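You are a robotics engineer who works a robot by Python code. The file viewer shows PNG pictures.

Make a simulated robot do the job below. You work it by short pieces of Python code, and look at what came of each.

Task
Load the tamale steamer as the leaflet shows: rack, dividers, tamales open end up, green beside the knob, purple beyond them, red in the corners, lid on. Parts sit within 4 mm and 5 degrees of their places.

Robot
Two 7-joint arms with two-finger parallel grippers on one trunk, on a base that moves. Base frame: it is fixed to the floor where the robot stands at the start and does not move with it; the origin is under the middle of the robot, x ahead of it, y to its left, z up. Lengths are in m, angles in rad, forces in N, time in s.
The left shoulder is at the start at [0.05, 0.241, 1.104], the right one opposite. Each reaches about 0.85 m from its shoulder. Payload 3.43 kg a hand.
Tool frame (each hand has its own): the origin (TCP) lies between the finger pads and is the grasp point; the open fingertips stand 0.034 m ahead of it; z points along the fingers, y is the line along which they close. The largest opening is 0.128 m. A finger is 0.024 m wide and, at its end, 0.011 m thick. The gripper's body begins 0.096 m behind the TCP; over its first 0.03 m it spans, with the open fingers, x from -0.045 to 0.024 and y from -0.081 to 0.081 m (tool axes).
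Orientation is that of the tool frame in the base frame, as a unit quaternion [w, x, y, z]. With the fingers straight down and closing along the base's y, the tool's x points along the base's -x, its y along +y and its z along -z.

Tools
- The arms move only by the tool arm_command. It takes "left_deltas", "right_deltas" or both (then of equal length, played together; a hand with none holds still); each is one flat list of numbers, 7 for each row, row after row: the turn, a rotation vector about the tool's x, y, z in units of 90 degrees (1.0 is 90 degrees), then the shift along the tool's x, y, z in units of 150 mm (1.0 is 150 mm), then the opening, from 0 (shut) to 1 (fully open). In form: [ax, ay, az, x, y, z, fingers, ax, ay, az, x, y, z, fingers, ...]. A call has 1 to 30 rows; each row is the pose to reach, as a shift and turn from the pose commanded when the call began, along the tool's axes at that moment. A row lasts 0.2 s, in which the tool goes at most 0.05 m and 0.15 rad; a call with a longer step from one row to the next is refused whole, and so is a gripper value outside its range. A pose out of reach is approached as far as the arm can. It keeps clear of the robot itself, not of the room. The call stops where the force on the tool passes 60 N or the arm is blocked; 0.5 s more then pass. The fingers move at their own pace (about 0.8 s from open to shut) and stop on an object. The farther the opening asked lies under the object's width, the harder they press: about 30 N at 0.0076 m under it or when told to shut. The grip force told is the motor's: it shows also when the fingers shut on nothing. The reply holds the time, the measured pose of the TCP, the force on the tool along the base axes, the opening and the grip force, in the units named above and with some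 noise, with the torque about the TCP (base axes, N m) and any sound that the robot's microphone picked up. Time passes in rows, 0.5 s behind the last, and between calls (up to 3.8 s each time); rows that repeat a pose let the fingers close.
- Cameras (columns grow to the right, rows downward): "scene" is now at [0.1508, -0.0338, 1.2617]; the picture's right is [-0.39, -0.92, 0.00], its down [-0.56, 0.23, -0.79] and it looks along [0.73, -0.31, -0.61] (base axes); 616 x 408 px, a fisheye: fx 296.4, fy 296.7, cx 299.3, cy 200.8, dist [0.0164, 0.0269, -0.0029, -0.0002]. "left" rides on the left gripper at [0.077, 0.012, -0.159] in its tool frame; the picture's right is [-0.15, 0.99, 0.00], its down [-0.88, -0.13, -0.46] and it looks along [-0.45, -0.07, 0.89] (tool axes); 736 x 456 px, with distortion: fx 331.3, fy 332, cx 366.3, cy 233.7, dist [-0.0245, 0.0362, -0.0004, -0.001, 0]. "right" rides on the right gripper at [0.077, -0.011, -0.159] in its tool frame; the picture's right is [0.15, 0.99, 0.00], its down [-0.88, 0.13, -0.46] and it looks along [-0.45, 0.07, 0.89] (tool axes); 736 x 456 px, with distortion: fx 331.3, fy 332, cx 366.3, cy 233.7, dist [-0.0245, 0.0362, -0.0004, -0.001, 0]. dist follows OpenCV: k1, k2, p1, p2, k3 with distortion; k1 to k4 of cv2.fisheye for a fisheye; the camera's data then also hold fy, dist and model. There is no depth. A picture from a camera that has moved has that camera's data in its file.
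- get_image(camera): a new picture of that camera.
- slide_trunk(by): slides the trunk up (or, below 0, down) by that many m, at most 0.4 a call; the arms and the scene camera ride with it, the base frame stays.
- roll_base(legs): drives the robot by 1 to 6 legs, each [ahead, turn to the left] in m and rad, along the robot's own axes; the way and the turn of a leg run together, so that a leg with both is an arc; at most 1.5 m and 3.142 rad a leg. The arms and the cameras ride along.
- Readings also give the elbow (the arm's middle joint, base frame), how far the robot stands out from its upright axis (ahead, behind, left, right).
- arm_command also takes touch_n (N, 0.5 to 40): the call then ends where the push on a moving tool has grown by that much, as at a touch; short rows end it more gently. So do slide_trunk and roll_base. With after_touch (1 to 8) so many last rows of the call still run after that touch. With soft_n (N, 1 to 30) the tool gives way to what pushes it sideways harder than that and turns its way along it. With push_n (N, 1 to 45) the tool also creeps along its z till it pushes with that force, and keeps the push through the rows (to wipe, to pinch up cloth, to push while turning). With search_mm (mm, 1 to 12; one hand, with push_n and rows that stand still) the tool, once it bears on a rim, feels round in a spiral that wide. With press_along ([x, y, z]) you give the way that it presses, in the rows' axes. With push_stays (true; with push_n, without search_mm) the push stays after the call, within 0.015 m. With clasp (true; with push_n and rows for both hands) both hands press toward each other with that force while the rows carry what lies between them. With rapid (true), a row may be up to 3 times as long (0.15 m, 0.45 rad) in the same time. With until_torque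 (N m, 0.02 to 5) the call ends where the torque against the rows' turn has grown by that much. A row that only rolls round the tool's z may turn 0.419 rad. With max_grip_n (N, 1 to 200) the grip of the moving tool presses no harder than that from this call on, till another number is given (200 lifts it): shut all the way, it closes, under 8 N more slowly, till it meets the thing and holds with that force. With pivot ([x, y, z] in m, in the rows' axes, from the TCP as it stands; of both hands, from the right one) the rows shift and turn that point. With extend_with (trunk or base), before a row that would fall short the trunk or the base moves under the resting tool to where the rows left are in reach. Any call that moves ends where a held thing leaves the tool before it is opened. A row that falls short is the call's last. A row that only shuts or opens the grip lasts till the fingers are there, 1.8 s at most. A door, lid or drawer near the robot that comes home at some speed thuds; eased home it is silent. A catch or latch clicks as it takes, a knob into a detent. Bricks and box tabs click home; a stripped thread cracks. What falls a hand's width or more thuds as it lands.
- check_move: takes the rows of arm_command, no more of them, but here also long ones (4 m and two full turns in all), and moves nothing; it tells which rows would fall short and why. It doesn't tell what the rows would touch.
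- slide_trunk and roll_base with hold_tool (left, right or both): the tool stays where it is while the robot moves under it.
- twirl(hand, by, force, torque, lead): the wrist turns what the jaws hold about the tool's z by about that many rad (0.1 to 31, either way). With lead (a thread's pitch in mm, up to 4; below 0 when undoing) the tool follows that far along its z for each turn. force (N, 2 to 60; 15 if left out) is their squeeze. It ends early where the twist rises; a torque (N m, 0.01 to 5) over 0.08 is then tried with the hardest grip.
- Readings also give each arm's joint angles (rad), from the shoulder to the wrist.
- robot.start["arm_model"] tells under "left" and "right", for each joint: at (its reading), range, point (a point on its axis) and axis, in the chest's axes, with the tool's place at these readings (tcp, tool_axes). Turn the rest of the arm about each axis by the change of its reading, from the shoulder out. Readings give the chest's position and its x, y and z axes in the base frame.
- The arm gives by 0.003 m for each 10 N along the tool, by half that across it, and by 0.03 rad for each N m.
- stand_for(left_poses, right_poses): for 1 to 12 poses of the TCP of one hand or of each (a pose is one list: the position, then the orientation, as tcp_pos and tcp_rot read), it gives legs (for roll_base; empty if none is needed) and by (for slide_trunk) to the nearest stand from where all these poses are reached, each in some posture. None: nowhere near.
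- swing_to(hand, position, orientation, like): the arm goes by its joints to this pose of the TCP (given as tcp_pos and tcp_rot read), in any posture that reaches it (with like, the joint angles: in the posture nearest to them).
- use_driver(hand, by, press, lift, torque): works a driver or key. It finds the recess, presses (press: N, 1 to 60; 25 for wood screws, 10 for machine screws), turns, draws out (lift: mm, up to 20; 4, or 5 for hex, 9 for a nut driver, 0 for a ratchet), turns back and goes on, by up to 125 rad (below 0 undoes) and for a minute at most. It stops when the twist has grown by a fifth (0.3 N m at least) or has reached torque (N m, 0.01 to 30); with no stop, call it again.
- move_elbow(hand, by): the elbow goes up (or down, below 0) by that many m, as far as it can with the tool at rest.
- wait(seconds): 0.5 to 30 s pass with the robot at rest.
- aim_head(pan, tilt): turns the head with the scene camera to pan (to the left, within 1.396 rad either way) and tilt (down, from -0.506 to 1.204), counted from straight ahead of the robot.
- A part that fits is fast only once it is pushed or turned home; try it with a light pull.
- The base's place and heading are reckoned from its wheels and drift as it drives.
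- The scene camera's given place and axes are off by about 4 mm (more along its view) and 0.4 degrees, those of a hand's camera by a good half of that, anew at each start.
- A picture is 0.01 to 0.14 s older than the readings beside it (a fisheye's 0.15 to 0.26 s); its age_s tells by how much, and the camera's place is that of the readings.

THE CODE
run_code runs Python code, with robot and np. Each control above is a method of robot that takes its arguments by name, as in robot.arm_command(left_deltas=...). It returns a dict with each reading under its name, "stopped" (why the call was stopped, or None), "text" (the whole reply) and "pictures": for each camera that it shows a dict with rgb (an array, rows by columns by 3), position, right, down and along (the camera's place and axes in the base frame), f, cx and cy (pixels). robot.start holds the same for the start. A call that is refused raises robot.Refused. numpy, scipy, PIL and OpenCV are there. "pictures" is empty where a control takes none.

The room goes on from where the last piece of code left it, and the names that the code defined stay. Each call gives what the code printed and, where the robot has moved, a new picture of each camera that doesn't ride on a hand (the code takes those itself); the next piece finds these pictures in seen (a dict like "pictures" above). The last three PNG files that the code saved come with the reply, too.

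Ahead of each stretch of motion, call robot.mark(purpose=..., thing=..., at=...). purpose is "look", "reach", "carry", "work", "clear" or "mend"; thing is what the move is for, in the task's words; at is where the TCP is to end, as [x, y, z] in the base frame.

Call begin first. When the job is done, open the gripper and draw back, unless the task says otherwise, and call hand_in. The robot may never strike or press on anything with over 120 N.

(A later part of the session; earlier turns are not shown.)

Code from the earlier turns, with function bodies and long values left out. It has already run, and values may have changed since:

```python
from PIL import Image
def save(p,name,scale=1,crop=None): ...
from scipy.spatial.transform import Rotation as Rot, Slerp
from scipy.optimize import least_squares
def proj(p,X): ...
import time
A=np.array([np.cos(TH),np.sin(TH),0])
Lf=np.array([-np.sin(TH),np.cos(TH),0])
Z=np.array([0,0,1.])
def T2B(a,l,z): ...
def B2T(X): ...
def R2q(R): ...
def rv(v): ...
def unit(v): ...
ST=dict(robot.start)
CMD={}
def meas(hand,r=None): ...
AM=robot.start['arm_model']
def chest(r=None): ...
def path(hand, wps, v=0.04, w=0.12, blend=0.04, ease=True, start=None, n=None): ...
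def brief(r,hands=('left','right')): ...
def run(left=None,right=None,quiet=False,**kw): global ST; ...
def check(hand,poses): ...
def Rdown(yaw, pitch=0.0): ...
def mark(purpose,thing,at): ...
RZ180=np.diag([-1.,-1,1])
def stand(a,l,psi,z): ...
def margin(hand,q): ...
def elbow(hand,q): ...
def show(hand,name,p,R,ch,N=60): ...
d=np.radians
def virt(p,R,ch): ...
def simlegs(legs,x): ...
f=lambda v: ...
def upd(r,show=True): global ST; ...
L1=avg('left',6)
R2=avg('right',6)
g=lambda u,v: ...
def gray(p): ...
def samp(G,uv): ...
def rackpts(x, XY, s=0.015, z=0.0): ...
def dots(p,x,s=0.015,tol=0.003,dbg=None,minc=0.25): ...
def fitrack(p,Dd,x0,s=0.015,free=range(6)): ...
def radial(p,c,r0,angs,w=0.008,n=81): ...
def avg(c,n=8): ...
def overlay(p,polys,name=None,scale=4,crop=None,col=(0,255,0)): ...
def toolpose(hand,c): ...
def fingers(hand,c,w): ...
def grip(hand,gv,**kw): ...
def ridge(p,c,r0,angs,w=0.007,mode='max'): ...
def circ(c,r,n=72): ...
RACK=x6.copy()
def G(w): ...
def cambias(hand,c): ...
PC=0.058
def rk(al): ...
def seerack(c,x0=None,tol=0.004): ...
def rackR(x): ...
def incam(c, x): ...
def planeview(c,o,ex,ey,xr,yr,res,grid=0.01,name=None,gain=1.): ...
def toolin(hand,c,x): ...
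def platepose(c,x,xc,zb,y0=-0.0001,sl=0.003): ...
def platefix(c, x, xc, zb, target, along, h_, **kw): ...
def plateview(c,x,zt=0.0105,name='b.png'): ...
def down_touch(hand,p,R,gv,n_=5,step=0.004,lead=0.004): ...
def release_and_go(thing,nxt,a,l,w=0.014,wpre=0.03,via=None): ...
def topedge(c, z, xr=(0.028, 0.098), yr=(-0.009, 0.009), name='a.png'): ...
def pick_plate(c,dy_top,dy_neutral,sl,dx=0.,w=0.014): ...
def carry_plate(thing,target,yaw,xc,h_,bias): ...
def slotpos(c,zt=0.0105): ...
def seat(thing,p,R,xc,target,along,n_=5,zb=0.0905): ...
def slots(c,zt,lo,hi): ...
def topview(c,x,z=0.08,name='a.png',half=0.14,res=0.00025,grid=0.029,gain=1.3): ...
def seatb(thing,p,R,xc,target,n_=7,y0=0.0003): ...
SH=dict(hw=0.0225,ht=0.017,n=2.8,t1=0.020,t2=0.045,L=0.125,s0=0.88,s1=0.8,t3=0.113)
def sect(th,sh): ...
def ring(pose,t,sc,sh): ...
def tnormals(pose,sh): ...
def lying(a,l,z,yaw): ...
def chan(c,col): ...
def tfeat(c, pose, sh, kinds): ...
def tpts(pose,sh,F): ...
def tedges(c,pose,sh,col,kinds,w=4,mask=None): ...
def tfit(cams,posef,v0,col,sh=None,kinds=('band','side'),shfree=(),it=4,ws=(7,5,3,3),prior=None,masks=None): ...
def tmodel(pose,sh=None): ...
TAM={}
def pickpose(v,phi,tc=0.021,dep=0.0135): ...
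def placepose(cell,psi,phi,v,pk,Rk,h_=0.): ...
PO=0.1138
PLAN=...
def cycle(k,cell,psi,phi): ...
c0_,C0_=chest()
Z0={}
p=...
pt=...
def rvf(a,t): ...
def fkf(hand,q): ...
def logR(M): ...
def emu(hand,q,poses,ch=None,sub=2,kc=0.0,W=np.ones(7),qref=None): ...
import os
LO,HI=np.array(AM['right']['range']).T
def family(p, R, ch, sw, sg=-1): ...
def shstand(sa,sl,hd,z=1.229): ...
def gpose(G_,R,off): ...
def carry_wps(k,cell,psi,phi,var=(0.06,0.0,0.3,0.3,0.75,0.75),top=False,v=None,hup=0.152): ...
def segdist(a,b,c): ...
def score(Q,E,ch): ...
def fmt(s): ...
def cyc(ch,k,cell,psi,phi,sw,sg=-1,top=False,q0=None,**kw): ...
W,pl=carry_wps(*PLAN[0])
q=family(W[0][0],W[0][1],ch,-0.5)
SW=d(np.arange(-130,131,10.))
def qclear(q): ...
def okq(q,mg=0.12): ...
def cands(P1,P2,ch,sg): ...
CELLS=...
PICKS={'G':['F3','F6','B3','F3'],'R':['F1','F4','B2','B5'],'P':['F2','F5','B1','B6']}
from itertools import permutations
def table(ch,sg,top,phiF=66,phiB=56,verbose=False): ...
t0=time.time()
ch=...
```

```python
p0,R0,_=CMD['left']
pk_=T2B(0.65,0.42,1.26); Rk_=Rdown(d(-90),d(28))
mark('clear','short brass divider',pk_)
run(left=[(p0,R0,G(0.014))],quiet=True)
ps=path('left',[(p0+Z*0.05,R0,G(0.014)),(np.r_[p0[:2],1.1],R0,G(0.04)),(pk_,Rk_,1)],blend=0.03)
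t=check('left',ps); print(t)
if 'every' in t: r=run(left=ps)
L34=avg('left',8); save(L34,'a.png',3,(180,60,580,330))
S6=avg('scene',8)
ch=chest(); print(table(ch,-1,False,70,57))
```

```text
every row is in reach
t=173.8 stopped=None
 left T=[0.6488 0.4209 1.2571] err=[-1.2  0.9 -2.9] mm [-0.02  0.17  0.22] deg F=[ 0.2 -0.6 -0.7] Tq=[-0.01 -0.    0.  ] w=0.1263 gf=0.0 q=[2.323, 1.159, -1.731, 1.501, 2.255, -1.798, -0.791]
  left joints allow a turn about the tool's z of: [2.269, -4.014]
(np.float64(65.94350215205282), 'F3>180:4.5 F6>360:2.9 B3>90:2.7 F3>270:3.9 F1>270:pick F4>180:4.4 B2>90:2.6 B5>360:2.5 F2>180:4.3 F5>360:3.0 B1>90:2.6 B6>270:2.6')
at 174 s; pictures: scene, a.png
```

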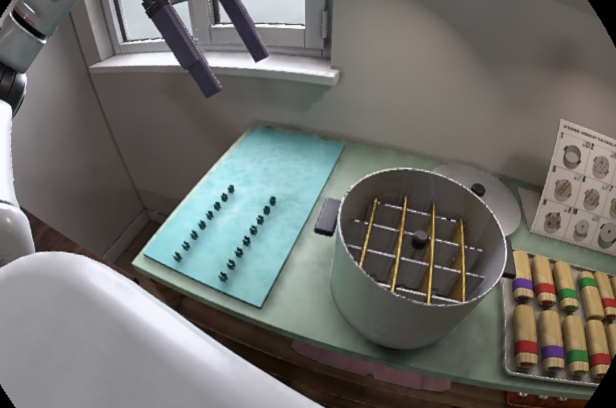

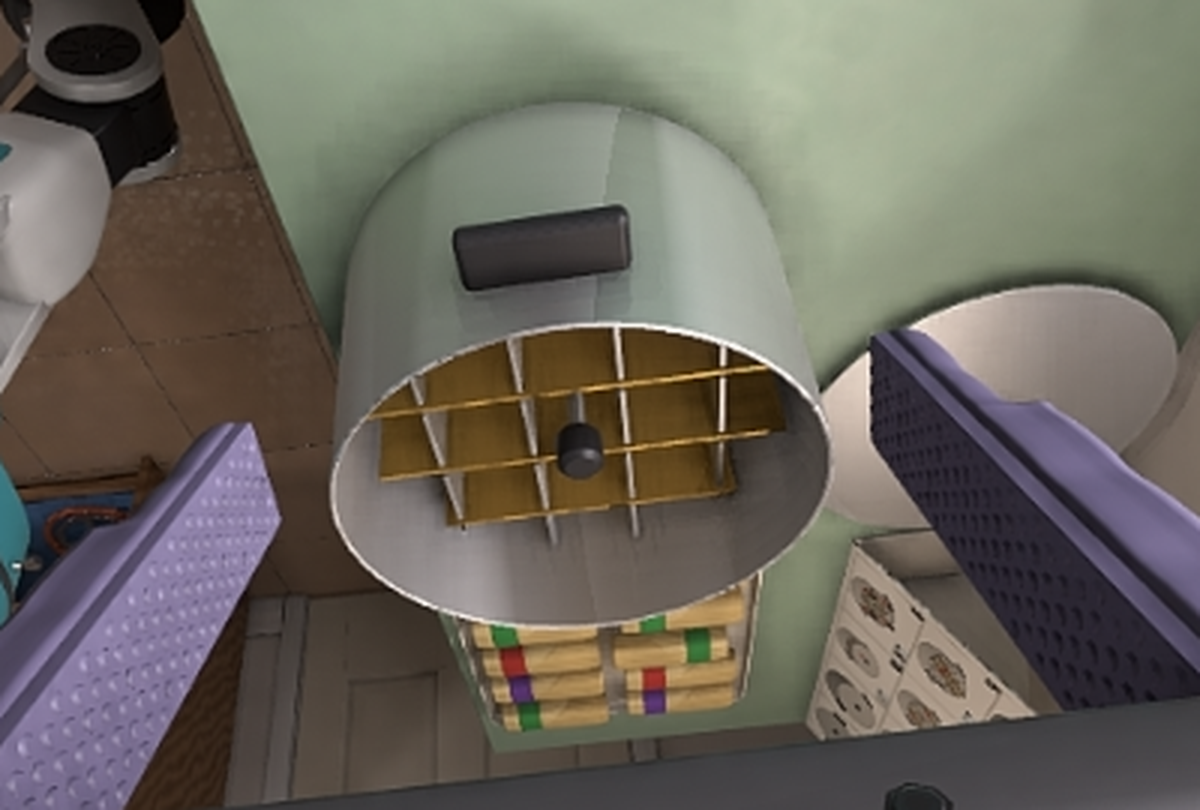

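```python
def fkv(Q):
    p0,R0,pt0,ax0=Z0['right']; N=len(Q); R=np.tile(np.eye(3),(N,1,1)); t=np.zeros((N,3)); pt=np.empty((N,7,3))
    for i in range(7):
        x,y,z=ax0[i]; K=np.array([[0,-z,y],[z,0,-x],[-y,x,0]]); Ri=np.eye(3)+np.sin(Q[:,i])[:,None,None]*K+(1-np.cos(Q[:,i]))[:,None,None]*(K@K)
        pt[:,i]=R@pt0[i]+t; t=t+(R@(pt0[i]-Ri@pt0[i])[...,None])[...,0]; R=R@Ri
    return R@p0+t,R@R0,pt
def sbox(X,lo,hi):
    q=np.maximum(np.array(lo)-X,X-np.array(hi)); return np.linalg.norm(np.maximum(q,0),axis=-1)+np.minimum(q.max(-1),0)
POTT=np.array([0.637,0.111]); TRAYTOP=[0.898]
def envdist(XB):
    X=B2T(XB); q=np.stack([np.linalg.norm(X[...,:2]-POTT,axis=-1)-0.14,X[...,2]-1.036],-1)
    dp=np.linalg.norm(np.maximum(q,0),axis=-1)+np.minimum(q.max(-1),0)
    return np.min([dp,sbox(X,[0.595,-0.06,0.97],[0.68,0.28,1.006]),sbox(X,[0.468,-0.7,0],[1.2,0.7,0.86]),sbox(X,[0.485,-0.535,0.8],[0.785,-0.115,TRAYTOP[0]]),
                   sbox(X,[0.87,-0.68,0.8],[1.1,-0.2,1.14]),sbox(X,[0.55,0.37,1.2],[0.75,0.7,1.6])],0)
HP=np.array([[0,.03,.026,.012],[0,-.03,.026,.012],[0,.035,-.03,.014],[0,-.035,-.03,.014]]+[[x,y,-.105,.012] for x in(-.035,.014) for y in(-.07,0,.07)]+[[.088,-.011,-.168,.019],[0,0,-.17,.04],[0,0,-.236,.06]])
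def tampts(off,phi):
    u=np.array([-np.cos(phi),0,np.sin(phi)])*1.0; u=np.array([-np.cos(phi),0,np.sin(phi)])
    return np.array([np.r_[np.array([0,0,off])+u*t,0.018] for t in(0.0,0.03,0.06,0.085)])
def clear_all(Q,ch,extra=None):
    p,R,pt=fkv(Q); c,C=ch; H=HP if extra is None else np.r_[HP,extra]
    X=p[:,None]+np.einsum('nij,kj->nki',R,H[:,:3]); fore=pt[:,3,None]+np.linspace(0,1,4)[None,:3,None]*(pt[:,5]-pt[:,3])[:,None]
    X=np.concatenate([X,fore],1); rad=np.r_[H[:,3],[0.065]*3]; env=envdist(c+X@C.T)-rad
    slf=np.minimum(np.linalg.norm(X-[0.05,0,0.16],axis=-1)-0.115,sbox(X,[-0.13,-0.16,-0.6],[0.14,0.16,0.05]))-rad
    return env,slf
def plan(qa,qb,ch,extra=None,N=14,endpose=None,startpose=None,mid=0.03):
    s=np.linspace(0,1,N+1); Q0=qa+s[:,None]*(qb-qa); want=0.004+mid*np.minimum(1,np.minimum(s,1-s)*4)
    i0=0 if startpose is not None else 1; i1=N+1 if endpose is not None else N; c,C=ch
    def full(x): Q=Q0.copy(); Q[i0:i1]=x.reshape(-1,7); return Q
    def perr(q,P_): p,R,_,_=fkf('right',q); return np.r_[(c+C@p-P_[0])*60,logR((C@R).T@P_[1])*15]
    def f(x):
        Q=full(x); env,slf=clear_all(Q,ch,extra); m=np.minimum(Q-LO,HI-Q); m[:,3]=np.minimum(HI[3]-Q[:,3]+0.1,Q[:,3]-0.35)
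        per=np.c_[np.maximum(want[:,None]-env,0)*25,np.maximum(0.03-slf,0)*15,np.maximum(0.22-m,0)*3,np.maximum(0.55+Q[:,5],0)*2.5,np.maximum(Q[:,1]-1.25,0)*2.5]
        o=[per.ravel(),np.diff(Q,axis=0).ravel(),np.diff(Q,2,axis=0).ravel()*2]
        if startpose is not None: o.append(perr(Q[0],startpose))
        if endpose is not None: o.append(perr(Q[-1],endpose))
        return np.concatenate(o)
    x0=Q0[i0:i1].ravel(); n=len(f(x0)); K=(n-N*7-(N-1)*7-6*((startpose is not None)+(endpose is not None)))//(N+1)
    Sp=np.zeros((n,N+1,7),bool); r_=0
    for i in range(N+1): Sp[r_:r_+K,i]=True; r_+=K
    for i in range(N):
        for j in range(7): Sp[r_,i:i+2,j]=True; r_+=1
    for i in range(N-1):
        for j in range(7): Sp[r_,i:i+3,j]=True; r_+=1
    if startpose is not None: Sp[r_:r_+6,0]=True; r_+=6
    if endpose is not None: Sp[r_:r_+6,N]=True
    r=least_squares(f,x0,jac_sparsity=Sp[:,i0:i1].reshape(n,-1),max_nfev=60,tr_solver='lsmr',ftol=1e-4)
    return full(r.x)
def knots2wps(Q,ch,g0,g1,P0=None,P1=None):
    p,R,_=fkv(Q); c,C=ch; W=[(c+C@a,C@b,g0+(g1-g0)*min(1,3*i/(len(Q)-1))) for i,(a,b) in enumerate(zip(p,R))]
    if P0 is not None: W[0]=(P0[0],P0[1],g0)
    if P1 is not None: W[-1]=(P1[0],P1[1],g1)
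    return W
def assess(q0,ps,ch,extra=None,skip=(0,0)):
    Q,E=emu('right',q0,ps,ch,sub=2); Q=np.r_[[q0],Q]; env,slf=clear_all(Q,ch,extra); m=np.minimum(Q-LO,HI-Q); m[:,3]=np.minimum(HI[3]-Q[:,3],Q[:,3]-0.13)
    return Q,dict(rows=len(ps),m=round(m.min(),2),j=int(np.argmin(m.min(0)))+1,vmax=round(abs(np.diff(Q,axis=0)).max(),2),err=round(E.max(),4),env=round(env[skip[0]:len(env)-skip[1]].min(),3),slf=round(slf.min(),3),q6=round(Q[:,5].max(),2))
def best_pair(W,pl,ch):
    Ca=cands(W[1],W[0],ch,-1); Cb=cands(W[-1],pl,ch,-1)
    D=np.linalg.norm(Ca[:,None]-Cb[None],axis=2); i,j=np.unravel_index(np.argmin(D),D.shape); return Ca[i],Cb[j]
def fit_ik(q,P_,ch): return emu('right',q,[P_],ch,sub=4)[0][-1]
chN=(chest()[0]*[1,1,0]+Z*1.228,chest()[1])
t0=time.time(); OFF={}
PLAN=[('F3',(-PC,0),180,68),('F6',(PC,0),360,68),('B3',(0,PC),90,57),('F3',(0,-PC),270,68),
      ('F1',(-PC,-PC),180,70),('F4',(PC,-PC),270,68),('B2',(-PC,PC),90,57),('B5',(PC,PC),360,57),
      ('F2',(-PO,0),180,68),('F5',(PO,0),360,68),('B1',(0,PO),90,57),('B6',(0,-PO),270,57)]
for i,pl_ in enumerate(PLAN):
    W,pl=carry_wps(*pl_); qa,qb=best_pair(W,pl,chN); ex=tampts(0.025,d(pl_[3]))
    Q=plan(qa,qb,chN,ex,startpose=W[1],endpose=W[-1]); q0=fit_ik(Q[0],W[0],chN); OFF[i]=(q0,Q)
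    ps=path('right',knots2wps(Q,chN,0,0,W[1],W[-1]),start=W[0],blend=0.012,v=0.04,w=0.125); n_=len(ps); ps+=path('right',[pl],start=ps[-1],v=0.05)
    Qe,s=assess(q0,ps,chN,ex,(3,len(ps)-n_)); print(pl_[0],pl_[2],s,q0.round(1),Qe[n_].round(1))
print(time.time()-t0)
```

```text
F3 180 {'rows': 40, 'm': np.float64(0.0), 'j': 6, 'vmax': np.float64(0.14), 'err': np.float64(0.0003), 'env': np.float64(0.008), 'slf': np.float64(0.03), 'q6': np.float64(-0.96)} [-0.3  0.1  0.7  2.   1.1 -1.  -1. ] [ 1.9 -0.1 -1.6  0.9  2.2 -2.   0.9]
F6 360 {'rows': 36, 'm': np.float64(0.0), 'j': 6, 'vmax': np.float64(0.11), 'err': np.float64(0.0003), 'env': np.float64(0.008), 'slf': np.float64(0.133), 'q6': np.float64(-1.44)} [ 0.3  0.3  1.1  1.3  1.  -1.4 -1.4] [ 1.5 -0.  -0.9  1.4  0.9 -2.  -2.2]
B3 90 {'rows': 29, 'm': np.float64(0.14), 'j': 6, 'vmax': np.float64(0.1), 'err': np.float64(0.0002), 'env': np.float64(0.008), 'slf': np.float64(0.145), 'q6': np.float64(-0.41)} [ 0.4  1.2 -0.8  1.8  0.4 -0.4  0.8] [ 1.3  0.  -0.7  1.3  1.4 -1.9  2.6]
F3 270 {'rows': 38, 'm': np.float64(0.01), 'j': 6, 'vmax': np.float64(0.14), 'err': np.float64(0.0003), 'env': np.float64(0.008), 'slf': np.float64(0.017), 'q6': np.float64(-1.08)} [-0.3 -0.   0.7  2.   1.1 -1.1 -1. ] [ 2.  -0.1 -1.6  1.1  1.7 -2.  -0.7]
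Traceback (most recent call last):
  File "code59", line 67, in <module>
    W,pl=carry_wps(*pl_); qa,qb=best_pair(W,pl,chN); ex=tampts(0.025,d(pl_[3]))
                                ~~~~~~~~~^^^^^^^^^^
  File "code59", line 59, in best_pair
    D=np.linalg.norm(Ca[:,None]-Cb[None],axis=2); i,j=np.unravel_index(np.argmin(D),D.shape); return Ca[i],Cb[j]
                     ~~~~~~~~~~^~~~~~~~~
ValueError: operands could not be broadcast together with shapes (0,1) (1,4,7)
at 174 s; pictures: none, as the robot has not moved
```

```python
W,pl=carry_wps('F1',(-PC,-PC),180,70)
for sw in SW[::2]:
    for P_ in (W[0],W[1]):
        q=family(P_[0],P_[1],chN,sw); e,s=clear_all(q[None],chN); print(int(np.degrees(sw)),q.round(2),round(qclear(q),2),round(s.min(),2),end='   ')
    print()
```

```text
-130 [-0.23 -0.66  0.78  2.26  0.91 -1.19 -1.38] -0.15 -0.16   -130 [-0.2  -0.67  0.76  2.4   0.82 -1.28 -1.25] -0.15 -0.17   
-110 [-0.45 -0.41  0.51  2.26  0.94 -0.93 -1.16] -0.09 -0.1   -110 [-0.42 -0.41  0.51  2.4   0.84 -1.03 -1.01] -0.09 -0.1   
-90 [-0.57 -0.12  0.32  2.26  0.9  -0.67 -0.89] -0.01 -0.02   -90 [-0.55 -0.12  0.33  2.4   0.78 -0.79 -0.72] -0.01 -0.01   
-70 [-0.65  0.18  0.16  2.26  0.67 -0.44 -0.46] 0.04 0.07   -70 [-0.64  0.19  0.2   2.4   0.58 -0.58 -0.32] 0.04 0.08   
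-50 [-0.67  0.49  0.01  2.26  0.05 -0.32  0.36] 0.08 0.09   -50 [-0.68  0.51  0.07  2.4   0.15 -0.46  0.31] 0.08 0.09   
-29 [-0.64  0.8  -0.17  2.26 -0.62 -0.42  1.22] 0.11 0.09   -29 [-0.68  0.83 -0.07  2.4  -0.38 -0.5   1.03] 0.12 0.09   
-10 [-0.47  1.09 -0.47  2.26 -0.88 -0.65  1.68] 0.13 0.09   -10 [-0.58  1.14 -0.3   2.4  -0.7  -0.68  1.54] 0.12 0.09   
10 [ 0.18  1.31 -1.25  2.26 -0.94 -0.9   1.96] 0.13 0.09   10 [ 0.15  1.4  -1.14  2.4  -0.82 -0.9   1.88] 0.12 0.09   
29 [ 1.21  1.22 -2.4   2.26 -0.92 -1.16  2.18] 0.13 0.09   29 [ 1.55  1.27 -2.65  2.4  -0.84 -1.15  2.14] 0.12 0.09   
50 [ 1.54  0.94 -2.85  2.26 -0.84 -1.41  2.39] 0.13 0.09   50 [ 1.77  0.96 -3.    2.4  -0.79 -1.39  2.37] 0.12 0.09   
70 [ 1.62  0.64 -3.07  2.26 -0.71 -1.63  2.62] 0.13 0.09   70 [ 1.8   0.64  3.12  2.4  -0.69 -1.61  2.62] 0.12 0.09   
90 [ 1.61  0.33  3.06  2.26 -0.53 -1.82  2.88] 0.12 0.09   90 [ 1.77  0.32  3.    2.4  -0.54 -1.81  2.89] 0.12 0.09   
110 [ 1.56  0.02  2.91  2.26 -0.29 -1.94 -3.09] 0.09 0.09   110 [ 1.71  0.01  2.87  2.4  -0.33 -1.95 -3.08] 0.09 0.09   
130 [ 1.47 -0.27  2.73  2.26 -0.02 -1.99 -2.75] 0.05 0.07   130 [ 1.6  -0.29  2.71  2.4  -0.07 -2.01 -2.73] 0.06 0.07
at 174 s; pictures: none, as the robot has not moved
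```

```python
def okq(q,mg=0.12): return q is not None and (q>LO+mg).all() and (q<HI-np.array([mg,mg,mg,0.05,mg,mg,mg])).all() and q[3]>0.45 and abs(q[5])>0.3
def sfmt(s): return ' '.join('%s=%s'%(k,float(v) if k not in('rows','j') else v) for k,v in s.items())
for i,pl_ in list(enumerate(PLAN))[4:]:
    W,pl=carry_wps(*pl_); qa,qb=best_pair(W,pl,chN); ex=tampts(0.025,d(pl_[3]))
    Q=plan(qa,qb,chN,ex,startpose=W[1],endpose=W[-1]); q0=fit_ik(Q[0],W[0],chN); OFF[i]=(q0,Q)
    ps=path('right',knots2wps(Q,chN,0,0,W[1],W[-1]),start=W[0],blend=0.012,v=0.04,w=0.125); n_=len(ps); ps+=path('right',[pl],start=ps[-1],v=0.05)
    Qe,s=assess(q0,ps,chN,ex,(3,len(ps)-n_)); print(pl_[0],pl_[2],sfmt(s),q0.round(1),Qe[n_].round(1))
W,pl=carry_wps(*PLAN[0]); PS=(W[0][0]+Z*0.10-A*0.03-Lf*0.04,W[0][1]); qs=fit_ik(OFF[0][0],PS,chN); print(qs.round(2))
qc=np.array(ST['right_joint angles']); Q=qc+np.linspace(0,1,9)[:,None]*(qs-qc); p,R,pt=fkv(Q); env,slf=clear_all(Q,chN)
print(np.c_[B2T(chN[0]+p@chN[1].T),B2T(chN[0]+pt[:,3]@chN[1].T),env.min(1),slf.min(1)].round(2))
```

```text
F1 180 rows=28 m=0.0 j=6 vmax=0.2 err=0.0003 env=-0.012 slf=0.092 q6=-1.08 [ 1.2  1.2 -2.4  2.3 -0.9 -1.2  2.2] [ 1.9  0.1 -1.6  1.1  2.1 -2.   0.8]
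Traceback (most recent call last):
  File "code61", line 5, in <module>
    W,pl=carry_wps(*pl_); qa,qb=best_pair(W,pl,chN); ex=tampts(0.025,d(pl_[3]))
                                ~~~~~~~~~^^^^^^^^^^
  File "code59", line 59, in best_pair
    D=np.linalg.norm(Ca[:,None]-Cb[None],axis=2); i,j=np.unravel_index(np.argmin(D),D.shape); return Ca[i],Cb[j]
                     ~~~~~~~~~~^~~~~~~~~
ValueError: operands could not be broadcast together with shapes (10,1,7) (1,0)
at 174 s; pictures: none, as the robot has not moved
```

```python
for phi in(68,72):
    W,pl=carry_wps('F4',(PC,-PC),270,phi)
    for sw in d(np.arange(0,91,15)):
        q=family(W[-1][0],W[-1][1],chN,sw)
        if q is not None: e,s=clear_all(q[None],chN); print(phi,int(round(np.degrees(sw))),q.round(2),round(qclear(q),2),round(s.min(),2))
def offline(pl_,qa=None,**kw):
    W,pl=carry_wps(*pl_,**kw); qa_,qb=best_pair(W,pl,chN); ex=tampts(0.025,d(pl_[3]))
    Q=plan(qa_ if qa is None else fit_ik(qa,W[1],chN),qb,chN,ex,startpose=W[1],endpose=W[-1]); q0=fit_ik(Q[0],W[0],chN)
    ps=path('right',knots2wps(Q,chN,0,0,W[1],W[-1]),start=W[0],blend=0.012,v=0.04,w=0.125); n_=len(ps); ps+=path('right',[pl],start=ps[-1],v=0.05)
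    Qe,s=assess(q0,ps,chN,ex,(3,len(ps)-n_)); print(pl_[0],pl_[2],sfmt(s),q0.round(1),Qe[n_].round(1)); return q0,Q
for pl_ in [('F4',(PC,-PC),90,71),('F1',(PC,-PC),90,71),('F4',(-PC,-PC),180,70)]+PLAN[6:]:
    try: offline(pl_)
    except Exception as e: print(pl_,'fails',e)
W,pl=carry_wps(*PLAN[0]); PS=(W[0][0]+Z*0.10-A*0.03-Lf*0.04,W[0][1]); qs=fit_ik(OFF[0][0],PS,chN); print(qs.round(2))
qc=np.array(ST['right_joint angles']); Q=qc+np.linspace(0,1,9)[:,None]*(qs-qc); p,R,pt=fkv(Q); env,slf=clear_all(Q,chN)
print(np.c_[B2T(chN[0]+p@chN[1].T),B2T(chN[0]+pt[:,3]@chN[1].T),env.min(1),slf.min(1)].round(2))
```

```text
68 0 [ 1.94 -0.28 -1.69  0.59  1.62 -1.97 -1.  ] 0.06 0.13
68 15 [ 2.01 -0.29 -1.92  0.59  1.87 -1.89 -1.02] 0.05 0.12
68 30 [ 2.08 -0.33 -2.15  0.59  2.11 -1.82 -1.05] 0.05 0.11
68 45 [ 2.14 -0.37 -2.38  0.59  2.35 -1.76 -1.1 ] 0.05 0.09
68 60 [ 2.19 -0.43 -2.61  0.59  2.59 -1.71 -1.16] 0.04 0.08
68 75 [ 2.22 -0.5  -2.85  0.59  2.83 -1.68 -1.23] 0.03 0.06
68 90 [ 2.24 -0.58 -3.09  0.59  3.08 -1.67 -1.31] 0.03 0.05
72 0 [ 1.95 -0.22 -1.69  0.64  1.69 -1.93 -0.98] 0.06 0.13
72 15 [ 2.03 -0.24 -1.92  0.64  1.93 -1.85 -1.  ] 0.06 0.13
72 30 [ 2.11 -0.27 -2.15  0.64  2.17 -1.77 -1.04] 0.06 0.12
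72 45 [ 2.17 -0.33 -2.38  0.64  2.41 -1.71 -1.1 ] 0.05 0.1
72 60 [ 2.22 -0.39 -2.61  0.64  2.65 -1.66 -1.17] 0.05 0.08
72 75 [ 2.26 -0.47 -2.85  0.64  2.89 -1.63 -1.25] 0.04 0.06
72 90 [ 2.27 -0.55 -3.09  0.64  3.14 -1.62 -1.33] 0.03 0.05
F4 90 rows=37 m=0.0 j=6 vmax=0.14 err=0.0003 env=0.008 slf=0.085 q6=-0.96 [-0.3  0.2  0.7  1.8  1.4 -1.  -1.1] [ 1.5  0.1 -0.8  1.   1.3 -2.   2.2]
F1 90 rows=29 m=0.15 j=4 vmax=0.15 err=0.0003 env=-0.011 slf=0.092 q6=-1.11 [ 1.2  1.2 -2.4  2.2 -0.9 -1.2  2.2] [ 1.7  0.2 -1.1  1.   1.6 -1.8  2.2]
F4 180 rows=40 m=0.0 j=6 vmax=0.12 err=0.0003 env=0.008 slf=0.07 q6=-1.01 [-0.2  0.2  0.8  1.8  1.3 -1.  -1.1] [ 1.9  0.1 -1.6  1.1  2.1 -2.   0.8]
B2 90 rows=27 m=0.31 j=7 vmax=0.15 err=0.0003 env=0.008 slf=0.185 q6=-0.56 [ 1.1  1.2 -1.7  1.9 -0.  -0.6  1.5] [ 1.6  0.4 -1.2  1.6  1.9 -1.5  2.7]
B5 360 rows=35 m=0.02 j=6 vmax=0.09 err=0.0003 env=0.008 slf=0.106 q6=-1.26 [ 0.4  0.2  0.7  1.4  0.7 -1.3 -1. ] [ 1.4 -0.2 -0.9  1.5  0.7 -2.  -2.2]
F2 180 rows=40 m=0.0 j=6 vmax=0.1 err=0.0003 env=-0.005 slf=0.027 q6=-0.73 [-0.5  0.1  0.4  2.2  1.  -0.7 -0.8] [ 1.8  0.1 -1.4  1.3  2.1 -2.   1.1]
F5 360 rows=35 m=0.02 j=6 vmax=0.1 err=0.0003 env=0.008 slf=0.05 q6=-1.61 [ 0.4  0.   1.3  1.6  0.8 -1.6 -1.4] [ 1.4 -0.2 -0.6  1.1  0.6 -2.  -2.5]
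B1 90 rows=27 m=0.39 j=6 vmax=0.13 err=0.0002 env=0.008 slf=0.162 q6=-0.79 [ 1.1  1.1 -1.7  2.  -0.1 -0.8  1.6] [ 1.5  0.  -1.   1.3  1.6 -1.6  2.6]
B6 270 rows=32 m=0.01 j=6 vmax=0.15 err=0.0003 env=0.008 slf=0.148 q6=-0.43 [ 0.6  1.2 -0.8  1.1  2.2 -0.4 -1. ] [ 2.  -0.  -1.8  1.2  1.7 -2.  -0.7]
[-0.33  0.25  0.86  2.19  1.23 -1.16 -0.69]
[[ 0.38 -0.25  1.33  0.11 -0.28  1.44  0.37  0.25]
 [ 0.41 -0.27  1.28  0.11 -0.32  1.37  0.34  0.26]
 [ 0.44 -0.29  1.22  0.11 -0.35  1.3   0.28  0.27]
 [ 0.46 -0.3   1.17  0.11 -0.36  1.22  0.23  0.28]
 [ 0.48 -0.3   1.13  0.1  -0.34  1.14  0.19  0.29]
 [ 0.49 -0.3   1.09  0.09 -0.31  1.07  0.16  0.29]
 [ 0.49 -0.31  1.06  0.08 -0.26  1.01  0.13  0.24]
 [ 0.48 -0.32  1.02  0.07 -0.2   0.97  0.1   0.18]
 [ 0.46 -0.33  0.99  0.06 -0.12  0.94  0.07  0.11]]
at 174 s; pictures: none, as the robot has not moved
```

```python
mark('reach','green tamale',W[0][0])
upd(robot.slide_trunk(by=0.016),False)
upd(robot.aim_head(pan=-0.25,tilt=0.82),False)
print(ST['chest position'],ST['trunk travel left (down, up)'])
S7=avg('scene',8)
r=robot.swing_to(hand='right',position=[float(x) for x in PS[0]],orientation=R2q(PS[1]),like=[float(x) for x in qs]); ST=r
CMD['right']=[PS[0].copy(),PS[1],1.0]; brief(r,['right'])
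R3=avg('right',8); b,br=cambias('right',R3); print(B2T(b),np.degrees(B2T(br)))
_=overlay(R3,fingers('right',R3,0.128)+sum([tmodel(lying(*TAM[k][1])) for k in['F3','F4','F2']],[]),'a.png',3,(130,0,620,300))
```

```text
[0.2153, 0.1346, 1.2262] [-0.398, 0.003]
t=179.9 stopped=None
 right T=[ 0.4624 -0.3261  0.9896] err=[ 0.1 -0.7 -0.3] mm [-0.07  0.09 -0.05] deg F=[ 0.1 -0.6 -0.7] Tq=[-0.01  0.01  0.  ] w=0.1281 gf=0.1 q=[-0.667, 0.559, 0.744, 2.19, 1.347, -0.723, -0.531]
[ 0.0017  0.0012 -0.0032] [-0.0462  0.3349 -0.1621]
at 180 s; pictures: scene, a.png
```

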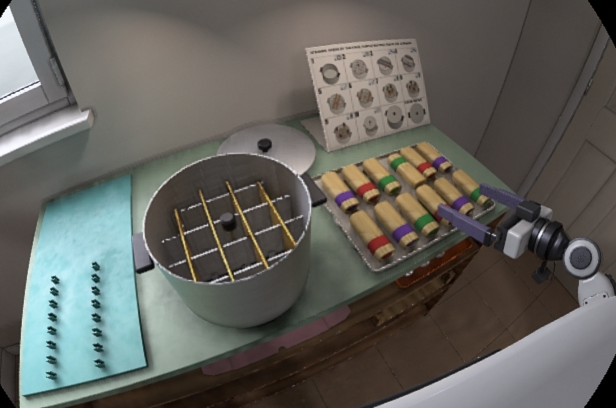

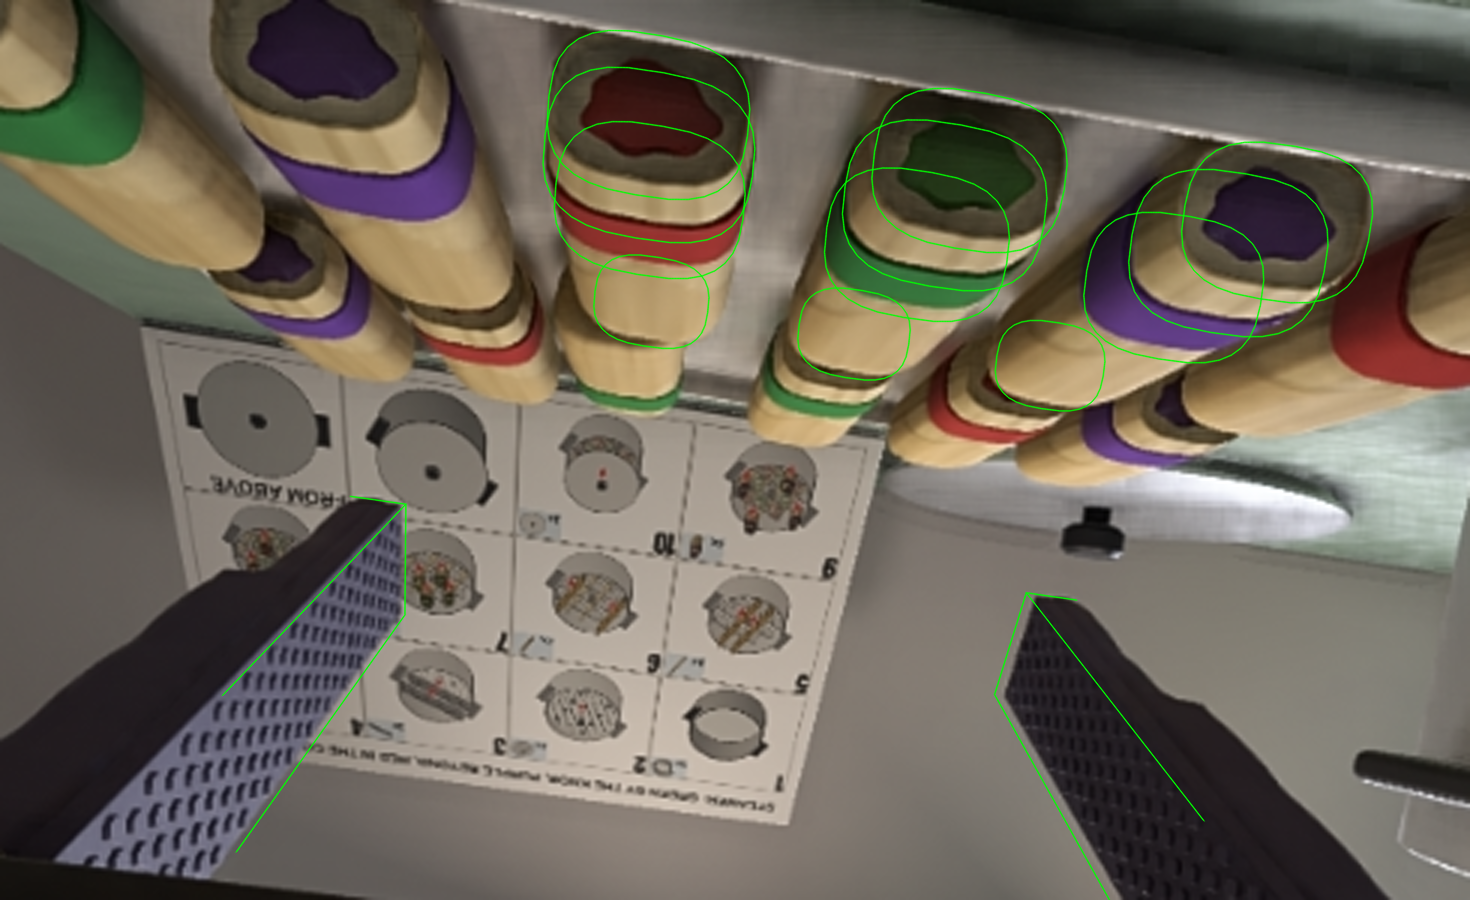

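```python
for k in['F2','F3','F4','F5']:
    col,v0=TAM[k]
    v,sh,e,n_=tfit([R3,R2,L1],lambda v:lying(*v),v0-[0,0,0.002,0],col,dict(SH,ht=0.0165),kinds=('band',),shfree=('hw','ht'),ws=(8,5,3,3),prior=[1,1,1,0.01])
    print(k,v[:3],(v-v0)[:3]*1000,{q:round(float(sh[q]),4) for q in('hw','ht')},round(e,2),n_)
    if k=='F3': v3,sh3=v,sh
    if k=='F4': v4,sh4=v,sh
_=overlay(R3,tmodel(lying(*v3),sh3)+tmodel(lying(*v4),sh4),'a.png',6,(295,0,505,140))
```

```text
F2 [ 0.4997 -0.2199  0.8778] [ 0.2751 -0.1344 -1.7236] {'hw': 0.023, 'ht': 0.0161} 0.23 [36, 47, 51]
F3 [ 0.4975 -0.286   0.878 ] [ 0.4545 -0.3318 -1.5228] {'hw': 0.0226, 'ht': 0.0154} 0.2 [28, 45, 49]
F4 [ 0.4951 -0.3521  0.8758] [ 0.5233 -0.4025 -3.6504] {'hw': 0.0229, 'ht': 0.0174} 0.29 [25, 46, 50]
F5 [ 0.4929 -0.4181  0.8772] [ 0.676  -1.3005 -2.3493] {'hw': 0.0229, 'ht': 0.016} 0.25 [31, 48, 49]
at 180 s; pictures: a.png
```

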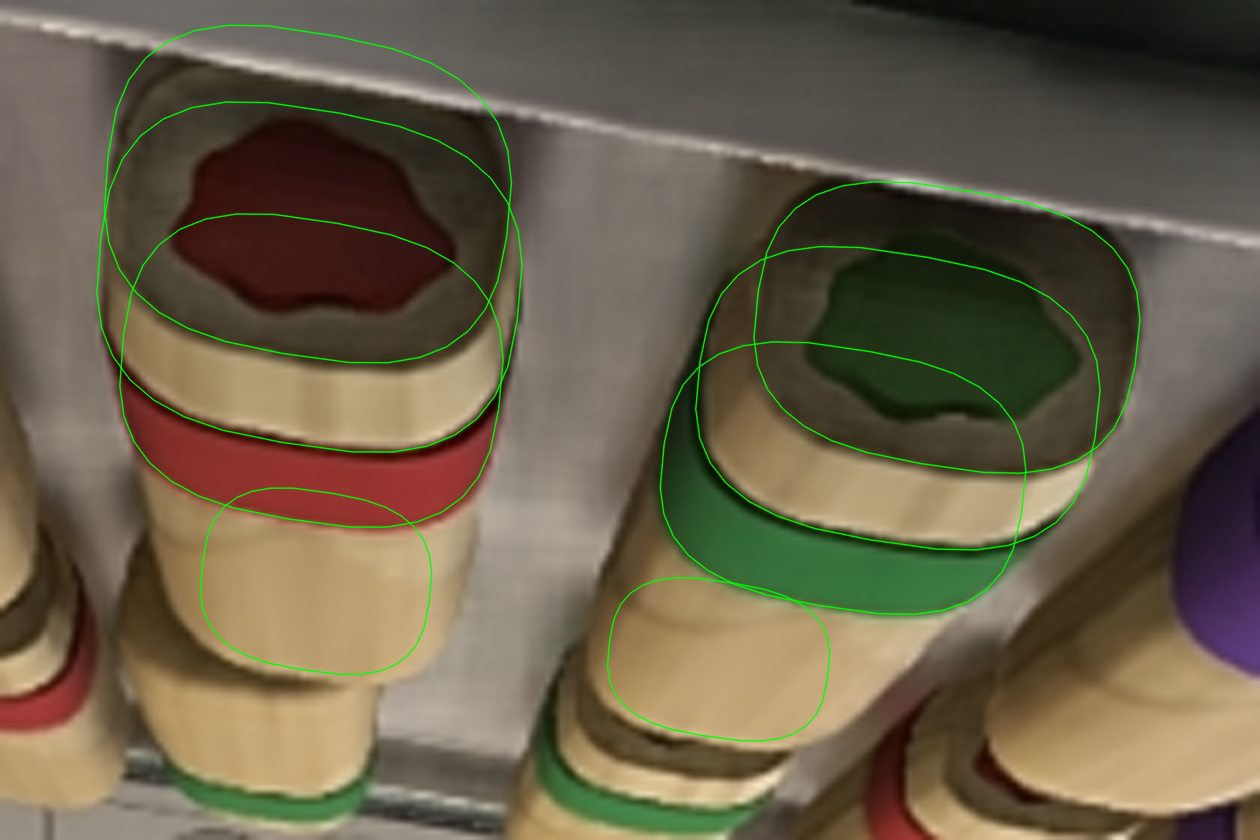

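```python
SH.update(ht=0.0158); ZA=0.8778
for k in TAM: TAM[k][1][2]=ZA; TAM[k][1][0]+=0.0004
def pickpose(v,phi,dep=0.013,tip=0.0365):
    o,M=lying(*v); R=Rdown(v[3],phi); st=(dep-0.012*np.sin(phi))/np.cos(phi); tc=tip-st*np.sin(phi)-0.012*np.cos(phi)
    return o+M[:,2]*tc-(0.034-st)*R[:,2],R
BR=[T2B(0.001,0.0005,-0.002)]
WO=0.053
def tgt_from_cam(c,pT,RT):
    # command that brings the tool, as this picture places it, to pT,RT
    p,R=toolpose('right',c); pc,Rc,_=CMD['right']; return pc+(pT-p),RT@R.T@Rc
def see_lying(k,name='a.png',free=(0.0015,0.01,0.004,0.006)):
    c=avg('right',6); col,v0=TAM[k]
    v,_,e,n_=tfit([c],lambda v:lying(*v),v0,col,kinds=('band',),ws=(9,6,3,3),prior=np.array(free)*3)
    print(k,'seen',v[:3],'d mm',((v-v0)[:3]*1000).round(1),'yaw',np.degrees(v[3]).round(1),round(e,2),n_,'cam bias',B2T(cambias('right',c)[0]))
    if name:
        u=proj(c,lying(*v)[0]).astype(int); x0=int(np.clip(u[0]-130,0,476)); y0=int(np.clip(u[1]-60,0,280))
        overlay(c,tmodel(lying(*v))[:3]+fingers('right',c,ST['right_grip_width']),name,3,(x0,y0,x0+260,y0+190))
    return c,v
pk,Rk=pickpose(TAM['F3'][1],d(68)); pre,Rp=tgt_from_cam(R3,pk+Z*0.042,Rk)
ps=path('right',[(pre+Z*0.02,Rp,G(WO)),(pre,Rp,G(WO))],v=0.02,blend=0.02); print(check('right',ps))
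r=run(right=ps)
R4,v=see_lying('F3')
```

```text
every row is in reach
t=181.5 stopped=None
 right T=[ 0.4965 -0.287   0.9338] err=[ 0.3 -0.2 -0. ] mm [-0.03 -0.14 -0.22] deg F=[ 0.2 -0.4  0. ] Tq=[-0.02 -0.02  0.  ] w=0.0531 gf=0.0 q=[-0.572, 0.48, 0.489, 2.14, 1.138, -0.6, -0.524]
  right joints allow a turn about the tool's z of: [2.793, -5.061]
F3 seen [ 0.4974 -0.286   0.8789] d mm [-0.  -0.4  1.1] yaw -1.7 0.25 [9] cam bias [ 0.0022  0.0002 -0.0025]
at 181 s; pictures: scene, a.png
```

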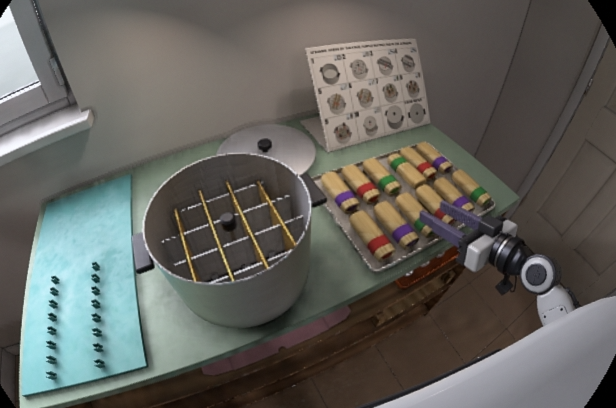

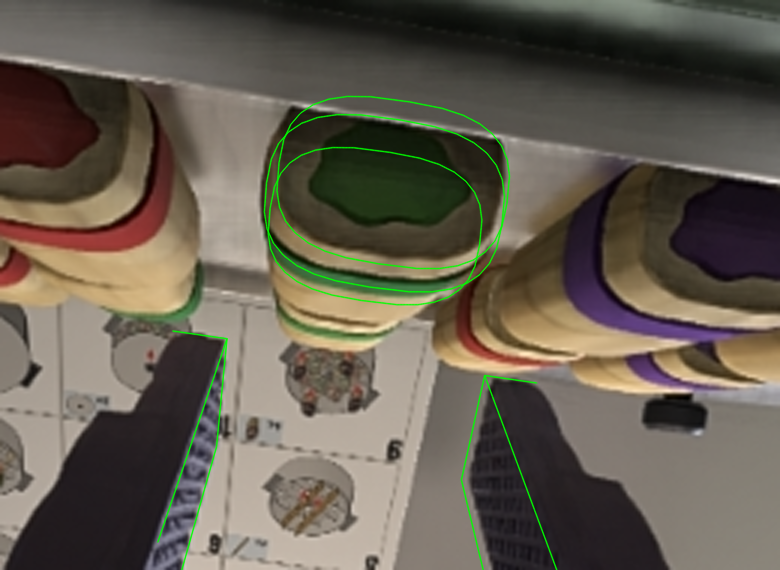

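```python
HELD={}
def grasp(k,c,phi,v=None,gn=15):
    v=TAM[k][1] if v is None else v
    pk,Rk=pickpose(v,d(phi)); p,R=tgt_from_cam(c,pk,Rk); p0=CMD['right'][0]
    r=run(right=path('right',[(np.r_[p[:2],p0[2]-0.012],R,G(WO)),(p,R,G(WO))],v=0.012,blend=0.004),quiet=True)
    print('down F',B2T(r['right_force']).round(1),B2T(meas('right')[0]-p)*1000)
    r=grip('right',0,max_grip_n=gn)
    c2=avg('right',6); pt,Rt=toolpose('right',c2); o,M=lying(*v)
    HELD.update(k=k,col=TAM[k][0],phi=phi,o=Rt.T@(o-pt),M=Rt.T@M,c=c2); print('in hand',HELD['o'].round(4))
    return c2
R5=grasp('F3',R4,68)
def held_pose(c): p,R=toolpose('right',c); return p+R@HELD['o'],R@HELD['M']
_=overlay(R5,tmodel(held_pose(R5))[:3],'a.png',4,(250,110,490,290))
```

```text
down F [-0.  -0.2 -0.7] [ 0.0071 -1.2689 -0.6901]
t=183.7 stopped=None
 right T=[ 0.4956 -0.2872  0.8905] err=[-0.1 -1.3 -0.7] mm [ 0.22 -0.16  0.27] deg F=[-0.  -0.5  0.8] Tq=[-0.    0.01  0.02] w=0.0456 gf=15.0 q=[-0.578, 0.485, 0.408, 2.026, 1.241, -0.497, -0.679]
  left_mean force: [-0.16, -0.02, -0.1] | right_mean force: [-0.03, -0.1, 0.28] | right joints allow a turn about the tool's z of: [2.967, -5.76]
in hand [0.0099 0.0002 0.0048]
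at 184 s; pictures: scene, a.png
```

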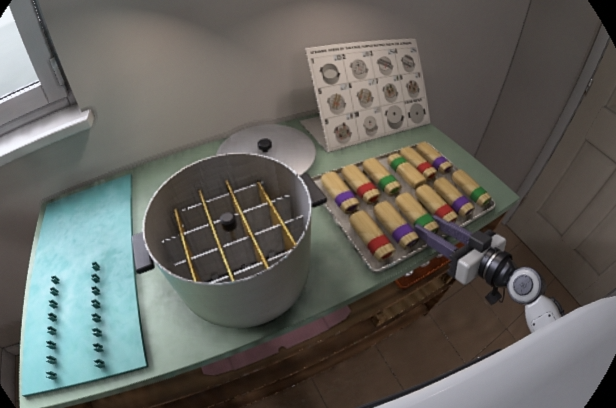

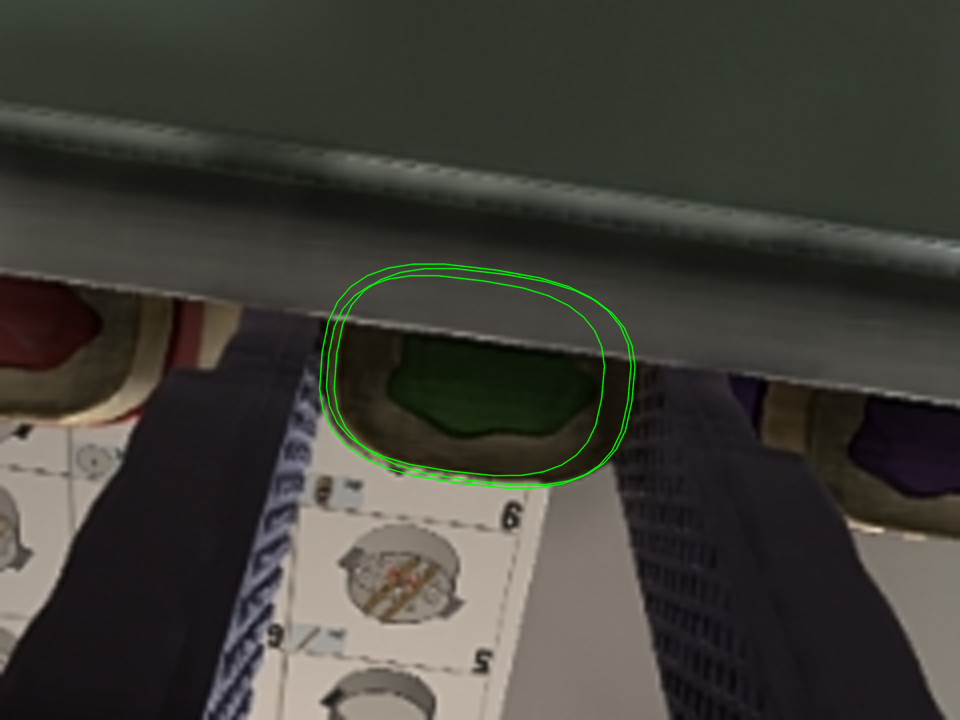

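```python
RACK=np.array([0.6373,0.1105,0.8933,d(-0.66),0,0])
def standing(cell,psi,h_=0.,x=None):
    x=RACK if x is None else x; Rr_=rackR(x); n=-Rr_@np.array([np.cos(psi),np.sin(psi),0]); u=-Rr_[:,2]
    return T2B(*x[:3])+Rr_@np.array([cell[0],cell[1],SH['L']+h_]),np.array([np.cross(n,u),n,u]).T
def tool_for(pose): R=pose[1]@HELD['M'].T; return pose[0]-R@HELD['o'],R
def heldpts(): return np.array([np.r_[HELD['o']+HELD['M'][:,2]*t,0.017] for t in(0.015,0.045,0.075,0.103)])
HUP=0.153
def plan_carry(cell,psi,lift=0.042,liftv=None,tries=None,qb=None,**kw):
    ch=chest(); q0=np.array(ST['right_joint angles']); p0,R0,g0=CMD['right']
    P1=(p0+Z*lift+(0 if liftv is None else liftv),R0,0.); up=tool_for(standing(cell,d(psi),HUP))+(0.,); pl=tool_for(standing(cell,d(psi),0))+(0.,)
    qa=fit_ik(q0,P1,ch); Cb=cands(up,pl,ch,-1); qb=Cb[np.argmin(np.linalg.norm(Cb-qa,axis=1))] if qb is None else qb; ex=heldpts()
    Q=plan(qa,qb,ch,ex,endpose=up,**kw)
    ps=path('right',knots2wps(Q,ch,0,0,P1,up),blend=0.012,v=0.042,w=0.13); n_=len(ps); dn=path('right',[pl],start=ps[-1],v=0.05)
    Qe,s=assess(q0,ps+dn,ch,ex,(3,len(dn))); print('carry',sfmt(s),Qe[n_].round(2))
    t=check('right',[ps[i] for i in np.linspace(0,n_-1,min(n_,27)).round().astype(int)]+[dn[len(dn)//2],dn[-1]]); print(t[:300])
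    return ps,('every row' in t and s['env']>0.002 and s['err']<0.002),pl
ps,ok,pl=plan_carry((-PC,0),180)
if ok:
    mark('carry','green tamale',pl[0]); r=run(right=ps)
    R6=avg('right',8); L35=avg('left',8); S8=avg('scene',8)
    def views(R_,L_,S_,pose,name='a.png'):
        ims=[]
        for c,sc,wd in((R_,2,250),(L_,4,125),(S_,4,125)):
            u=proj(c,pose[0]+pose[1][:,2]*0.06).astype(int); H_,W_=c['rgb'].shape[:2]; hh=600//sc
            x0=int(np.clip(u[0]-wd//2,0,W_-wd)); y0=int(np.clip(u[1]-hh//2,0,H_-hh))
            ims.append(overlay(c,tmodel(pose),None,sc,(x0,y0,x0+wd,y0+hh)))
        Image.fromarray(np.hstack(ims)).save(name)
    views(R6,L35,S8,held_pose(R6))
```

```text
carry rows=36 m=0.0 j=6 vmax=0.16 err=0.0003 env=0.01 slf=0.128 q6=-0.5 [ 1.91 -0.06 -1.59  0.9   2.16 -2.01  0.86]
every row is in reach
t=190.8 stopped=None
 right T=[0.5899 0.1089 1.1659] err=[-0.4 -1.9 -1.1] mm [ 0.23  0.21 -0.14] deg F=[ 0.2  0.4 -0.3] Tq=[-0.03  0.    0.01] w=0.0456 gf=14.8 q=[1.902, -0.058, -1.59, 0.899, 2.159, -2.009, 0.862]
  right joints allow a turn about the tool's z of: [2.443, -3.84]
at 191 s; pictures: scene, a.png
```

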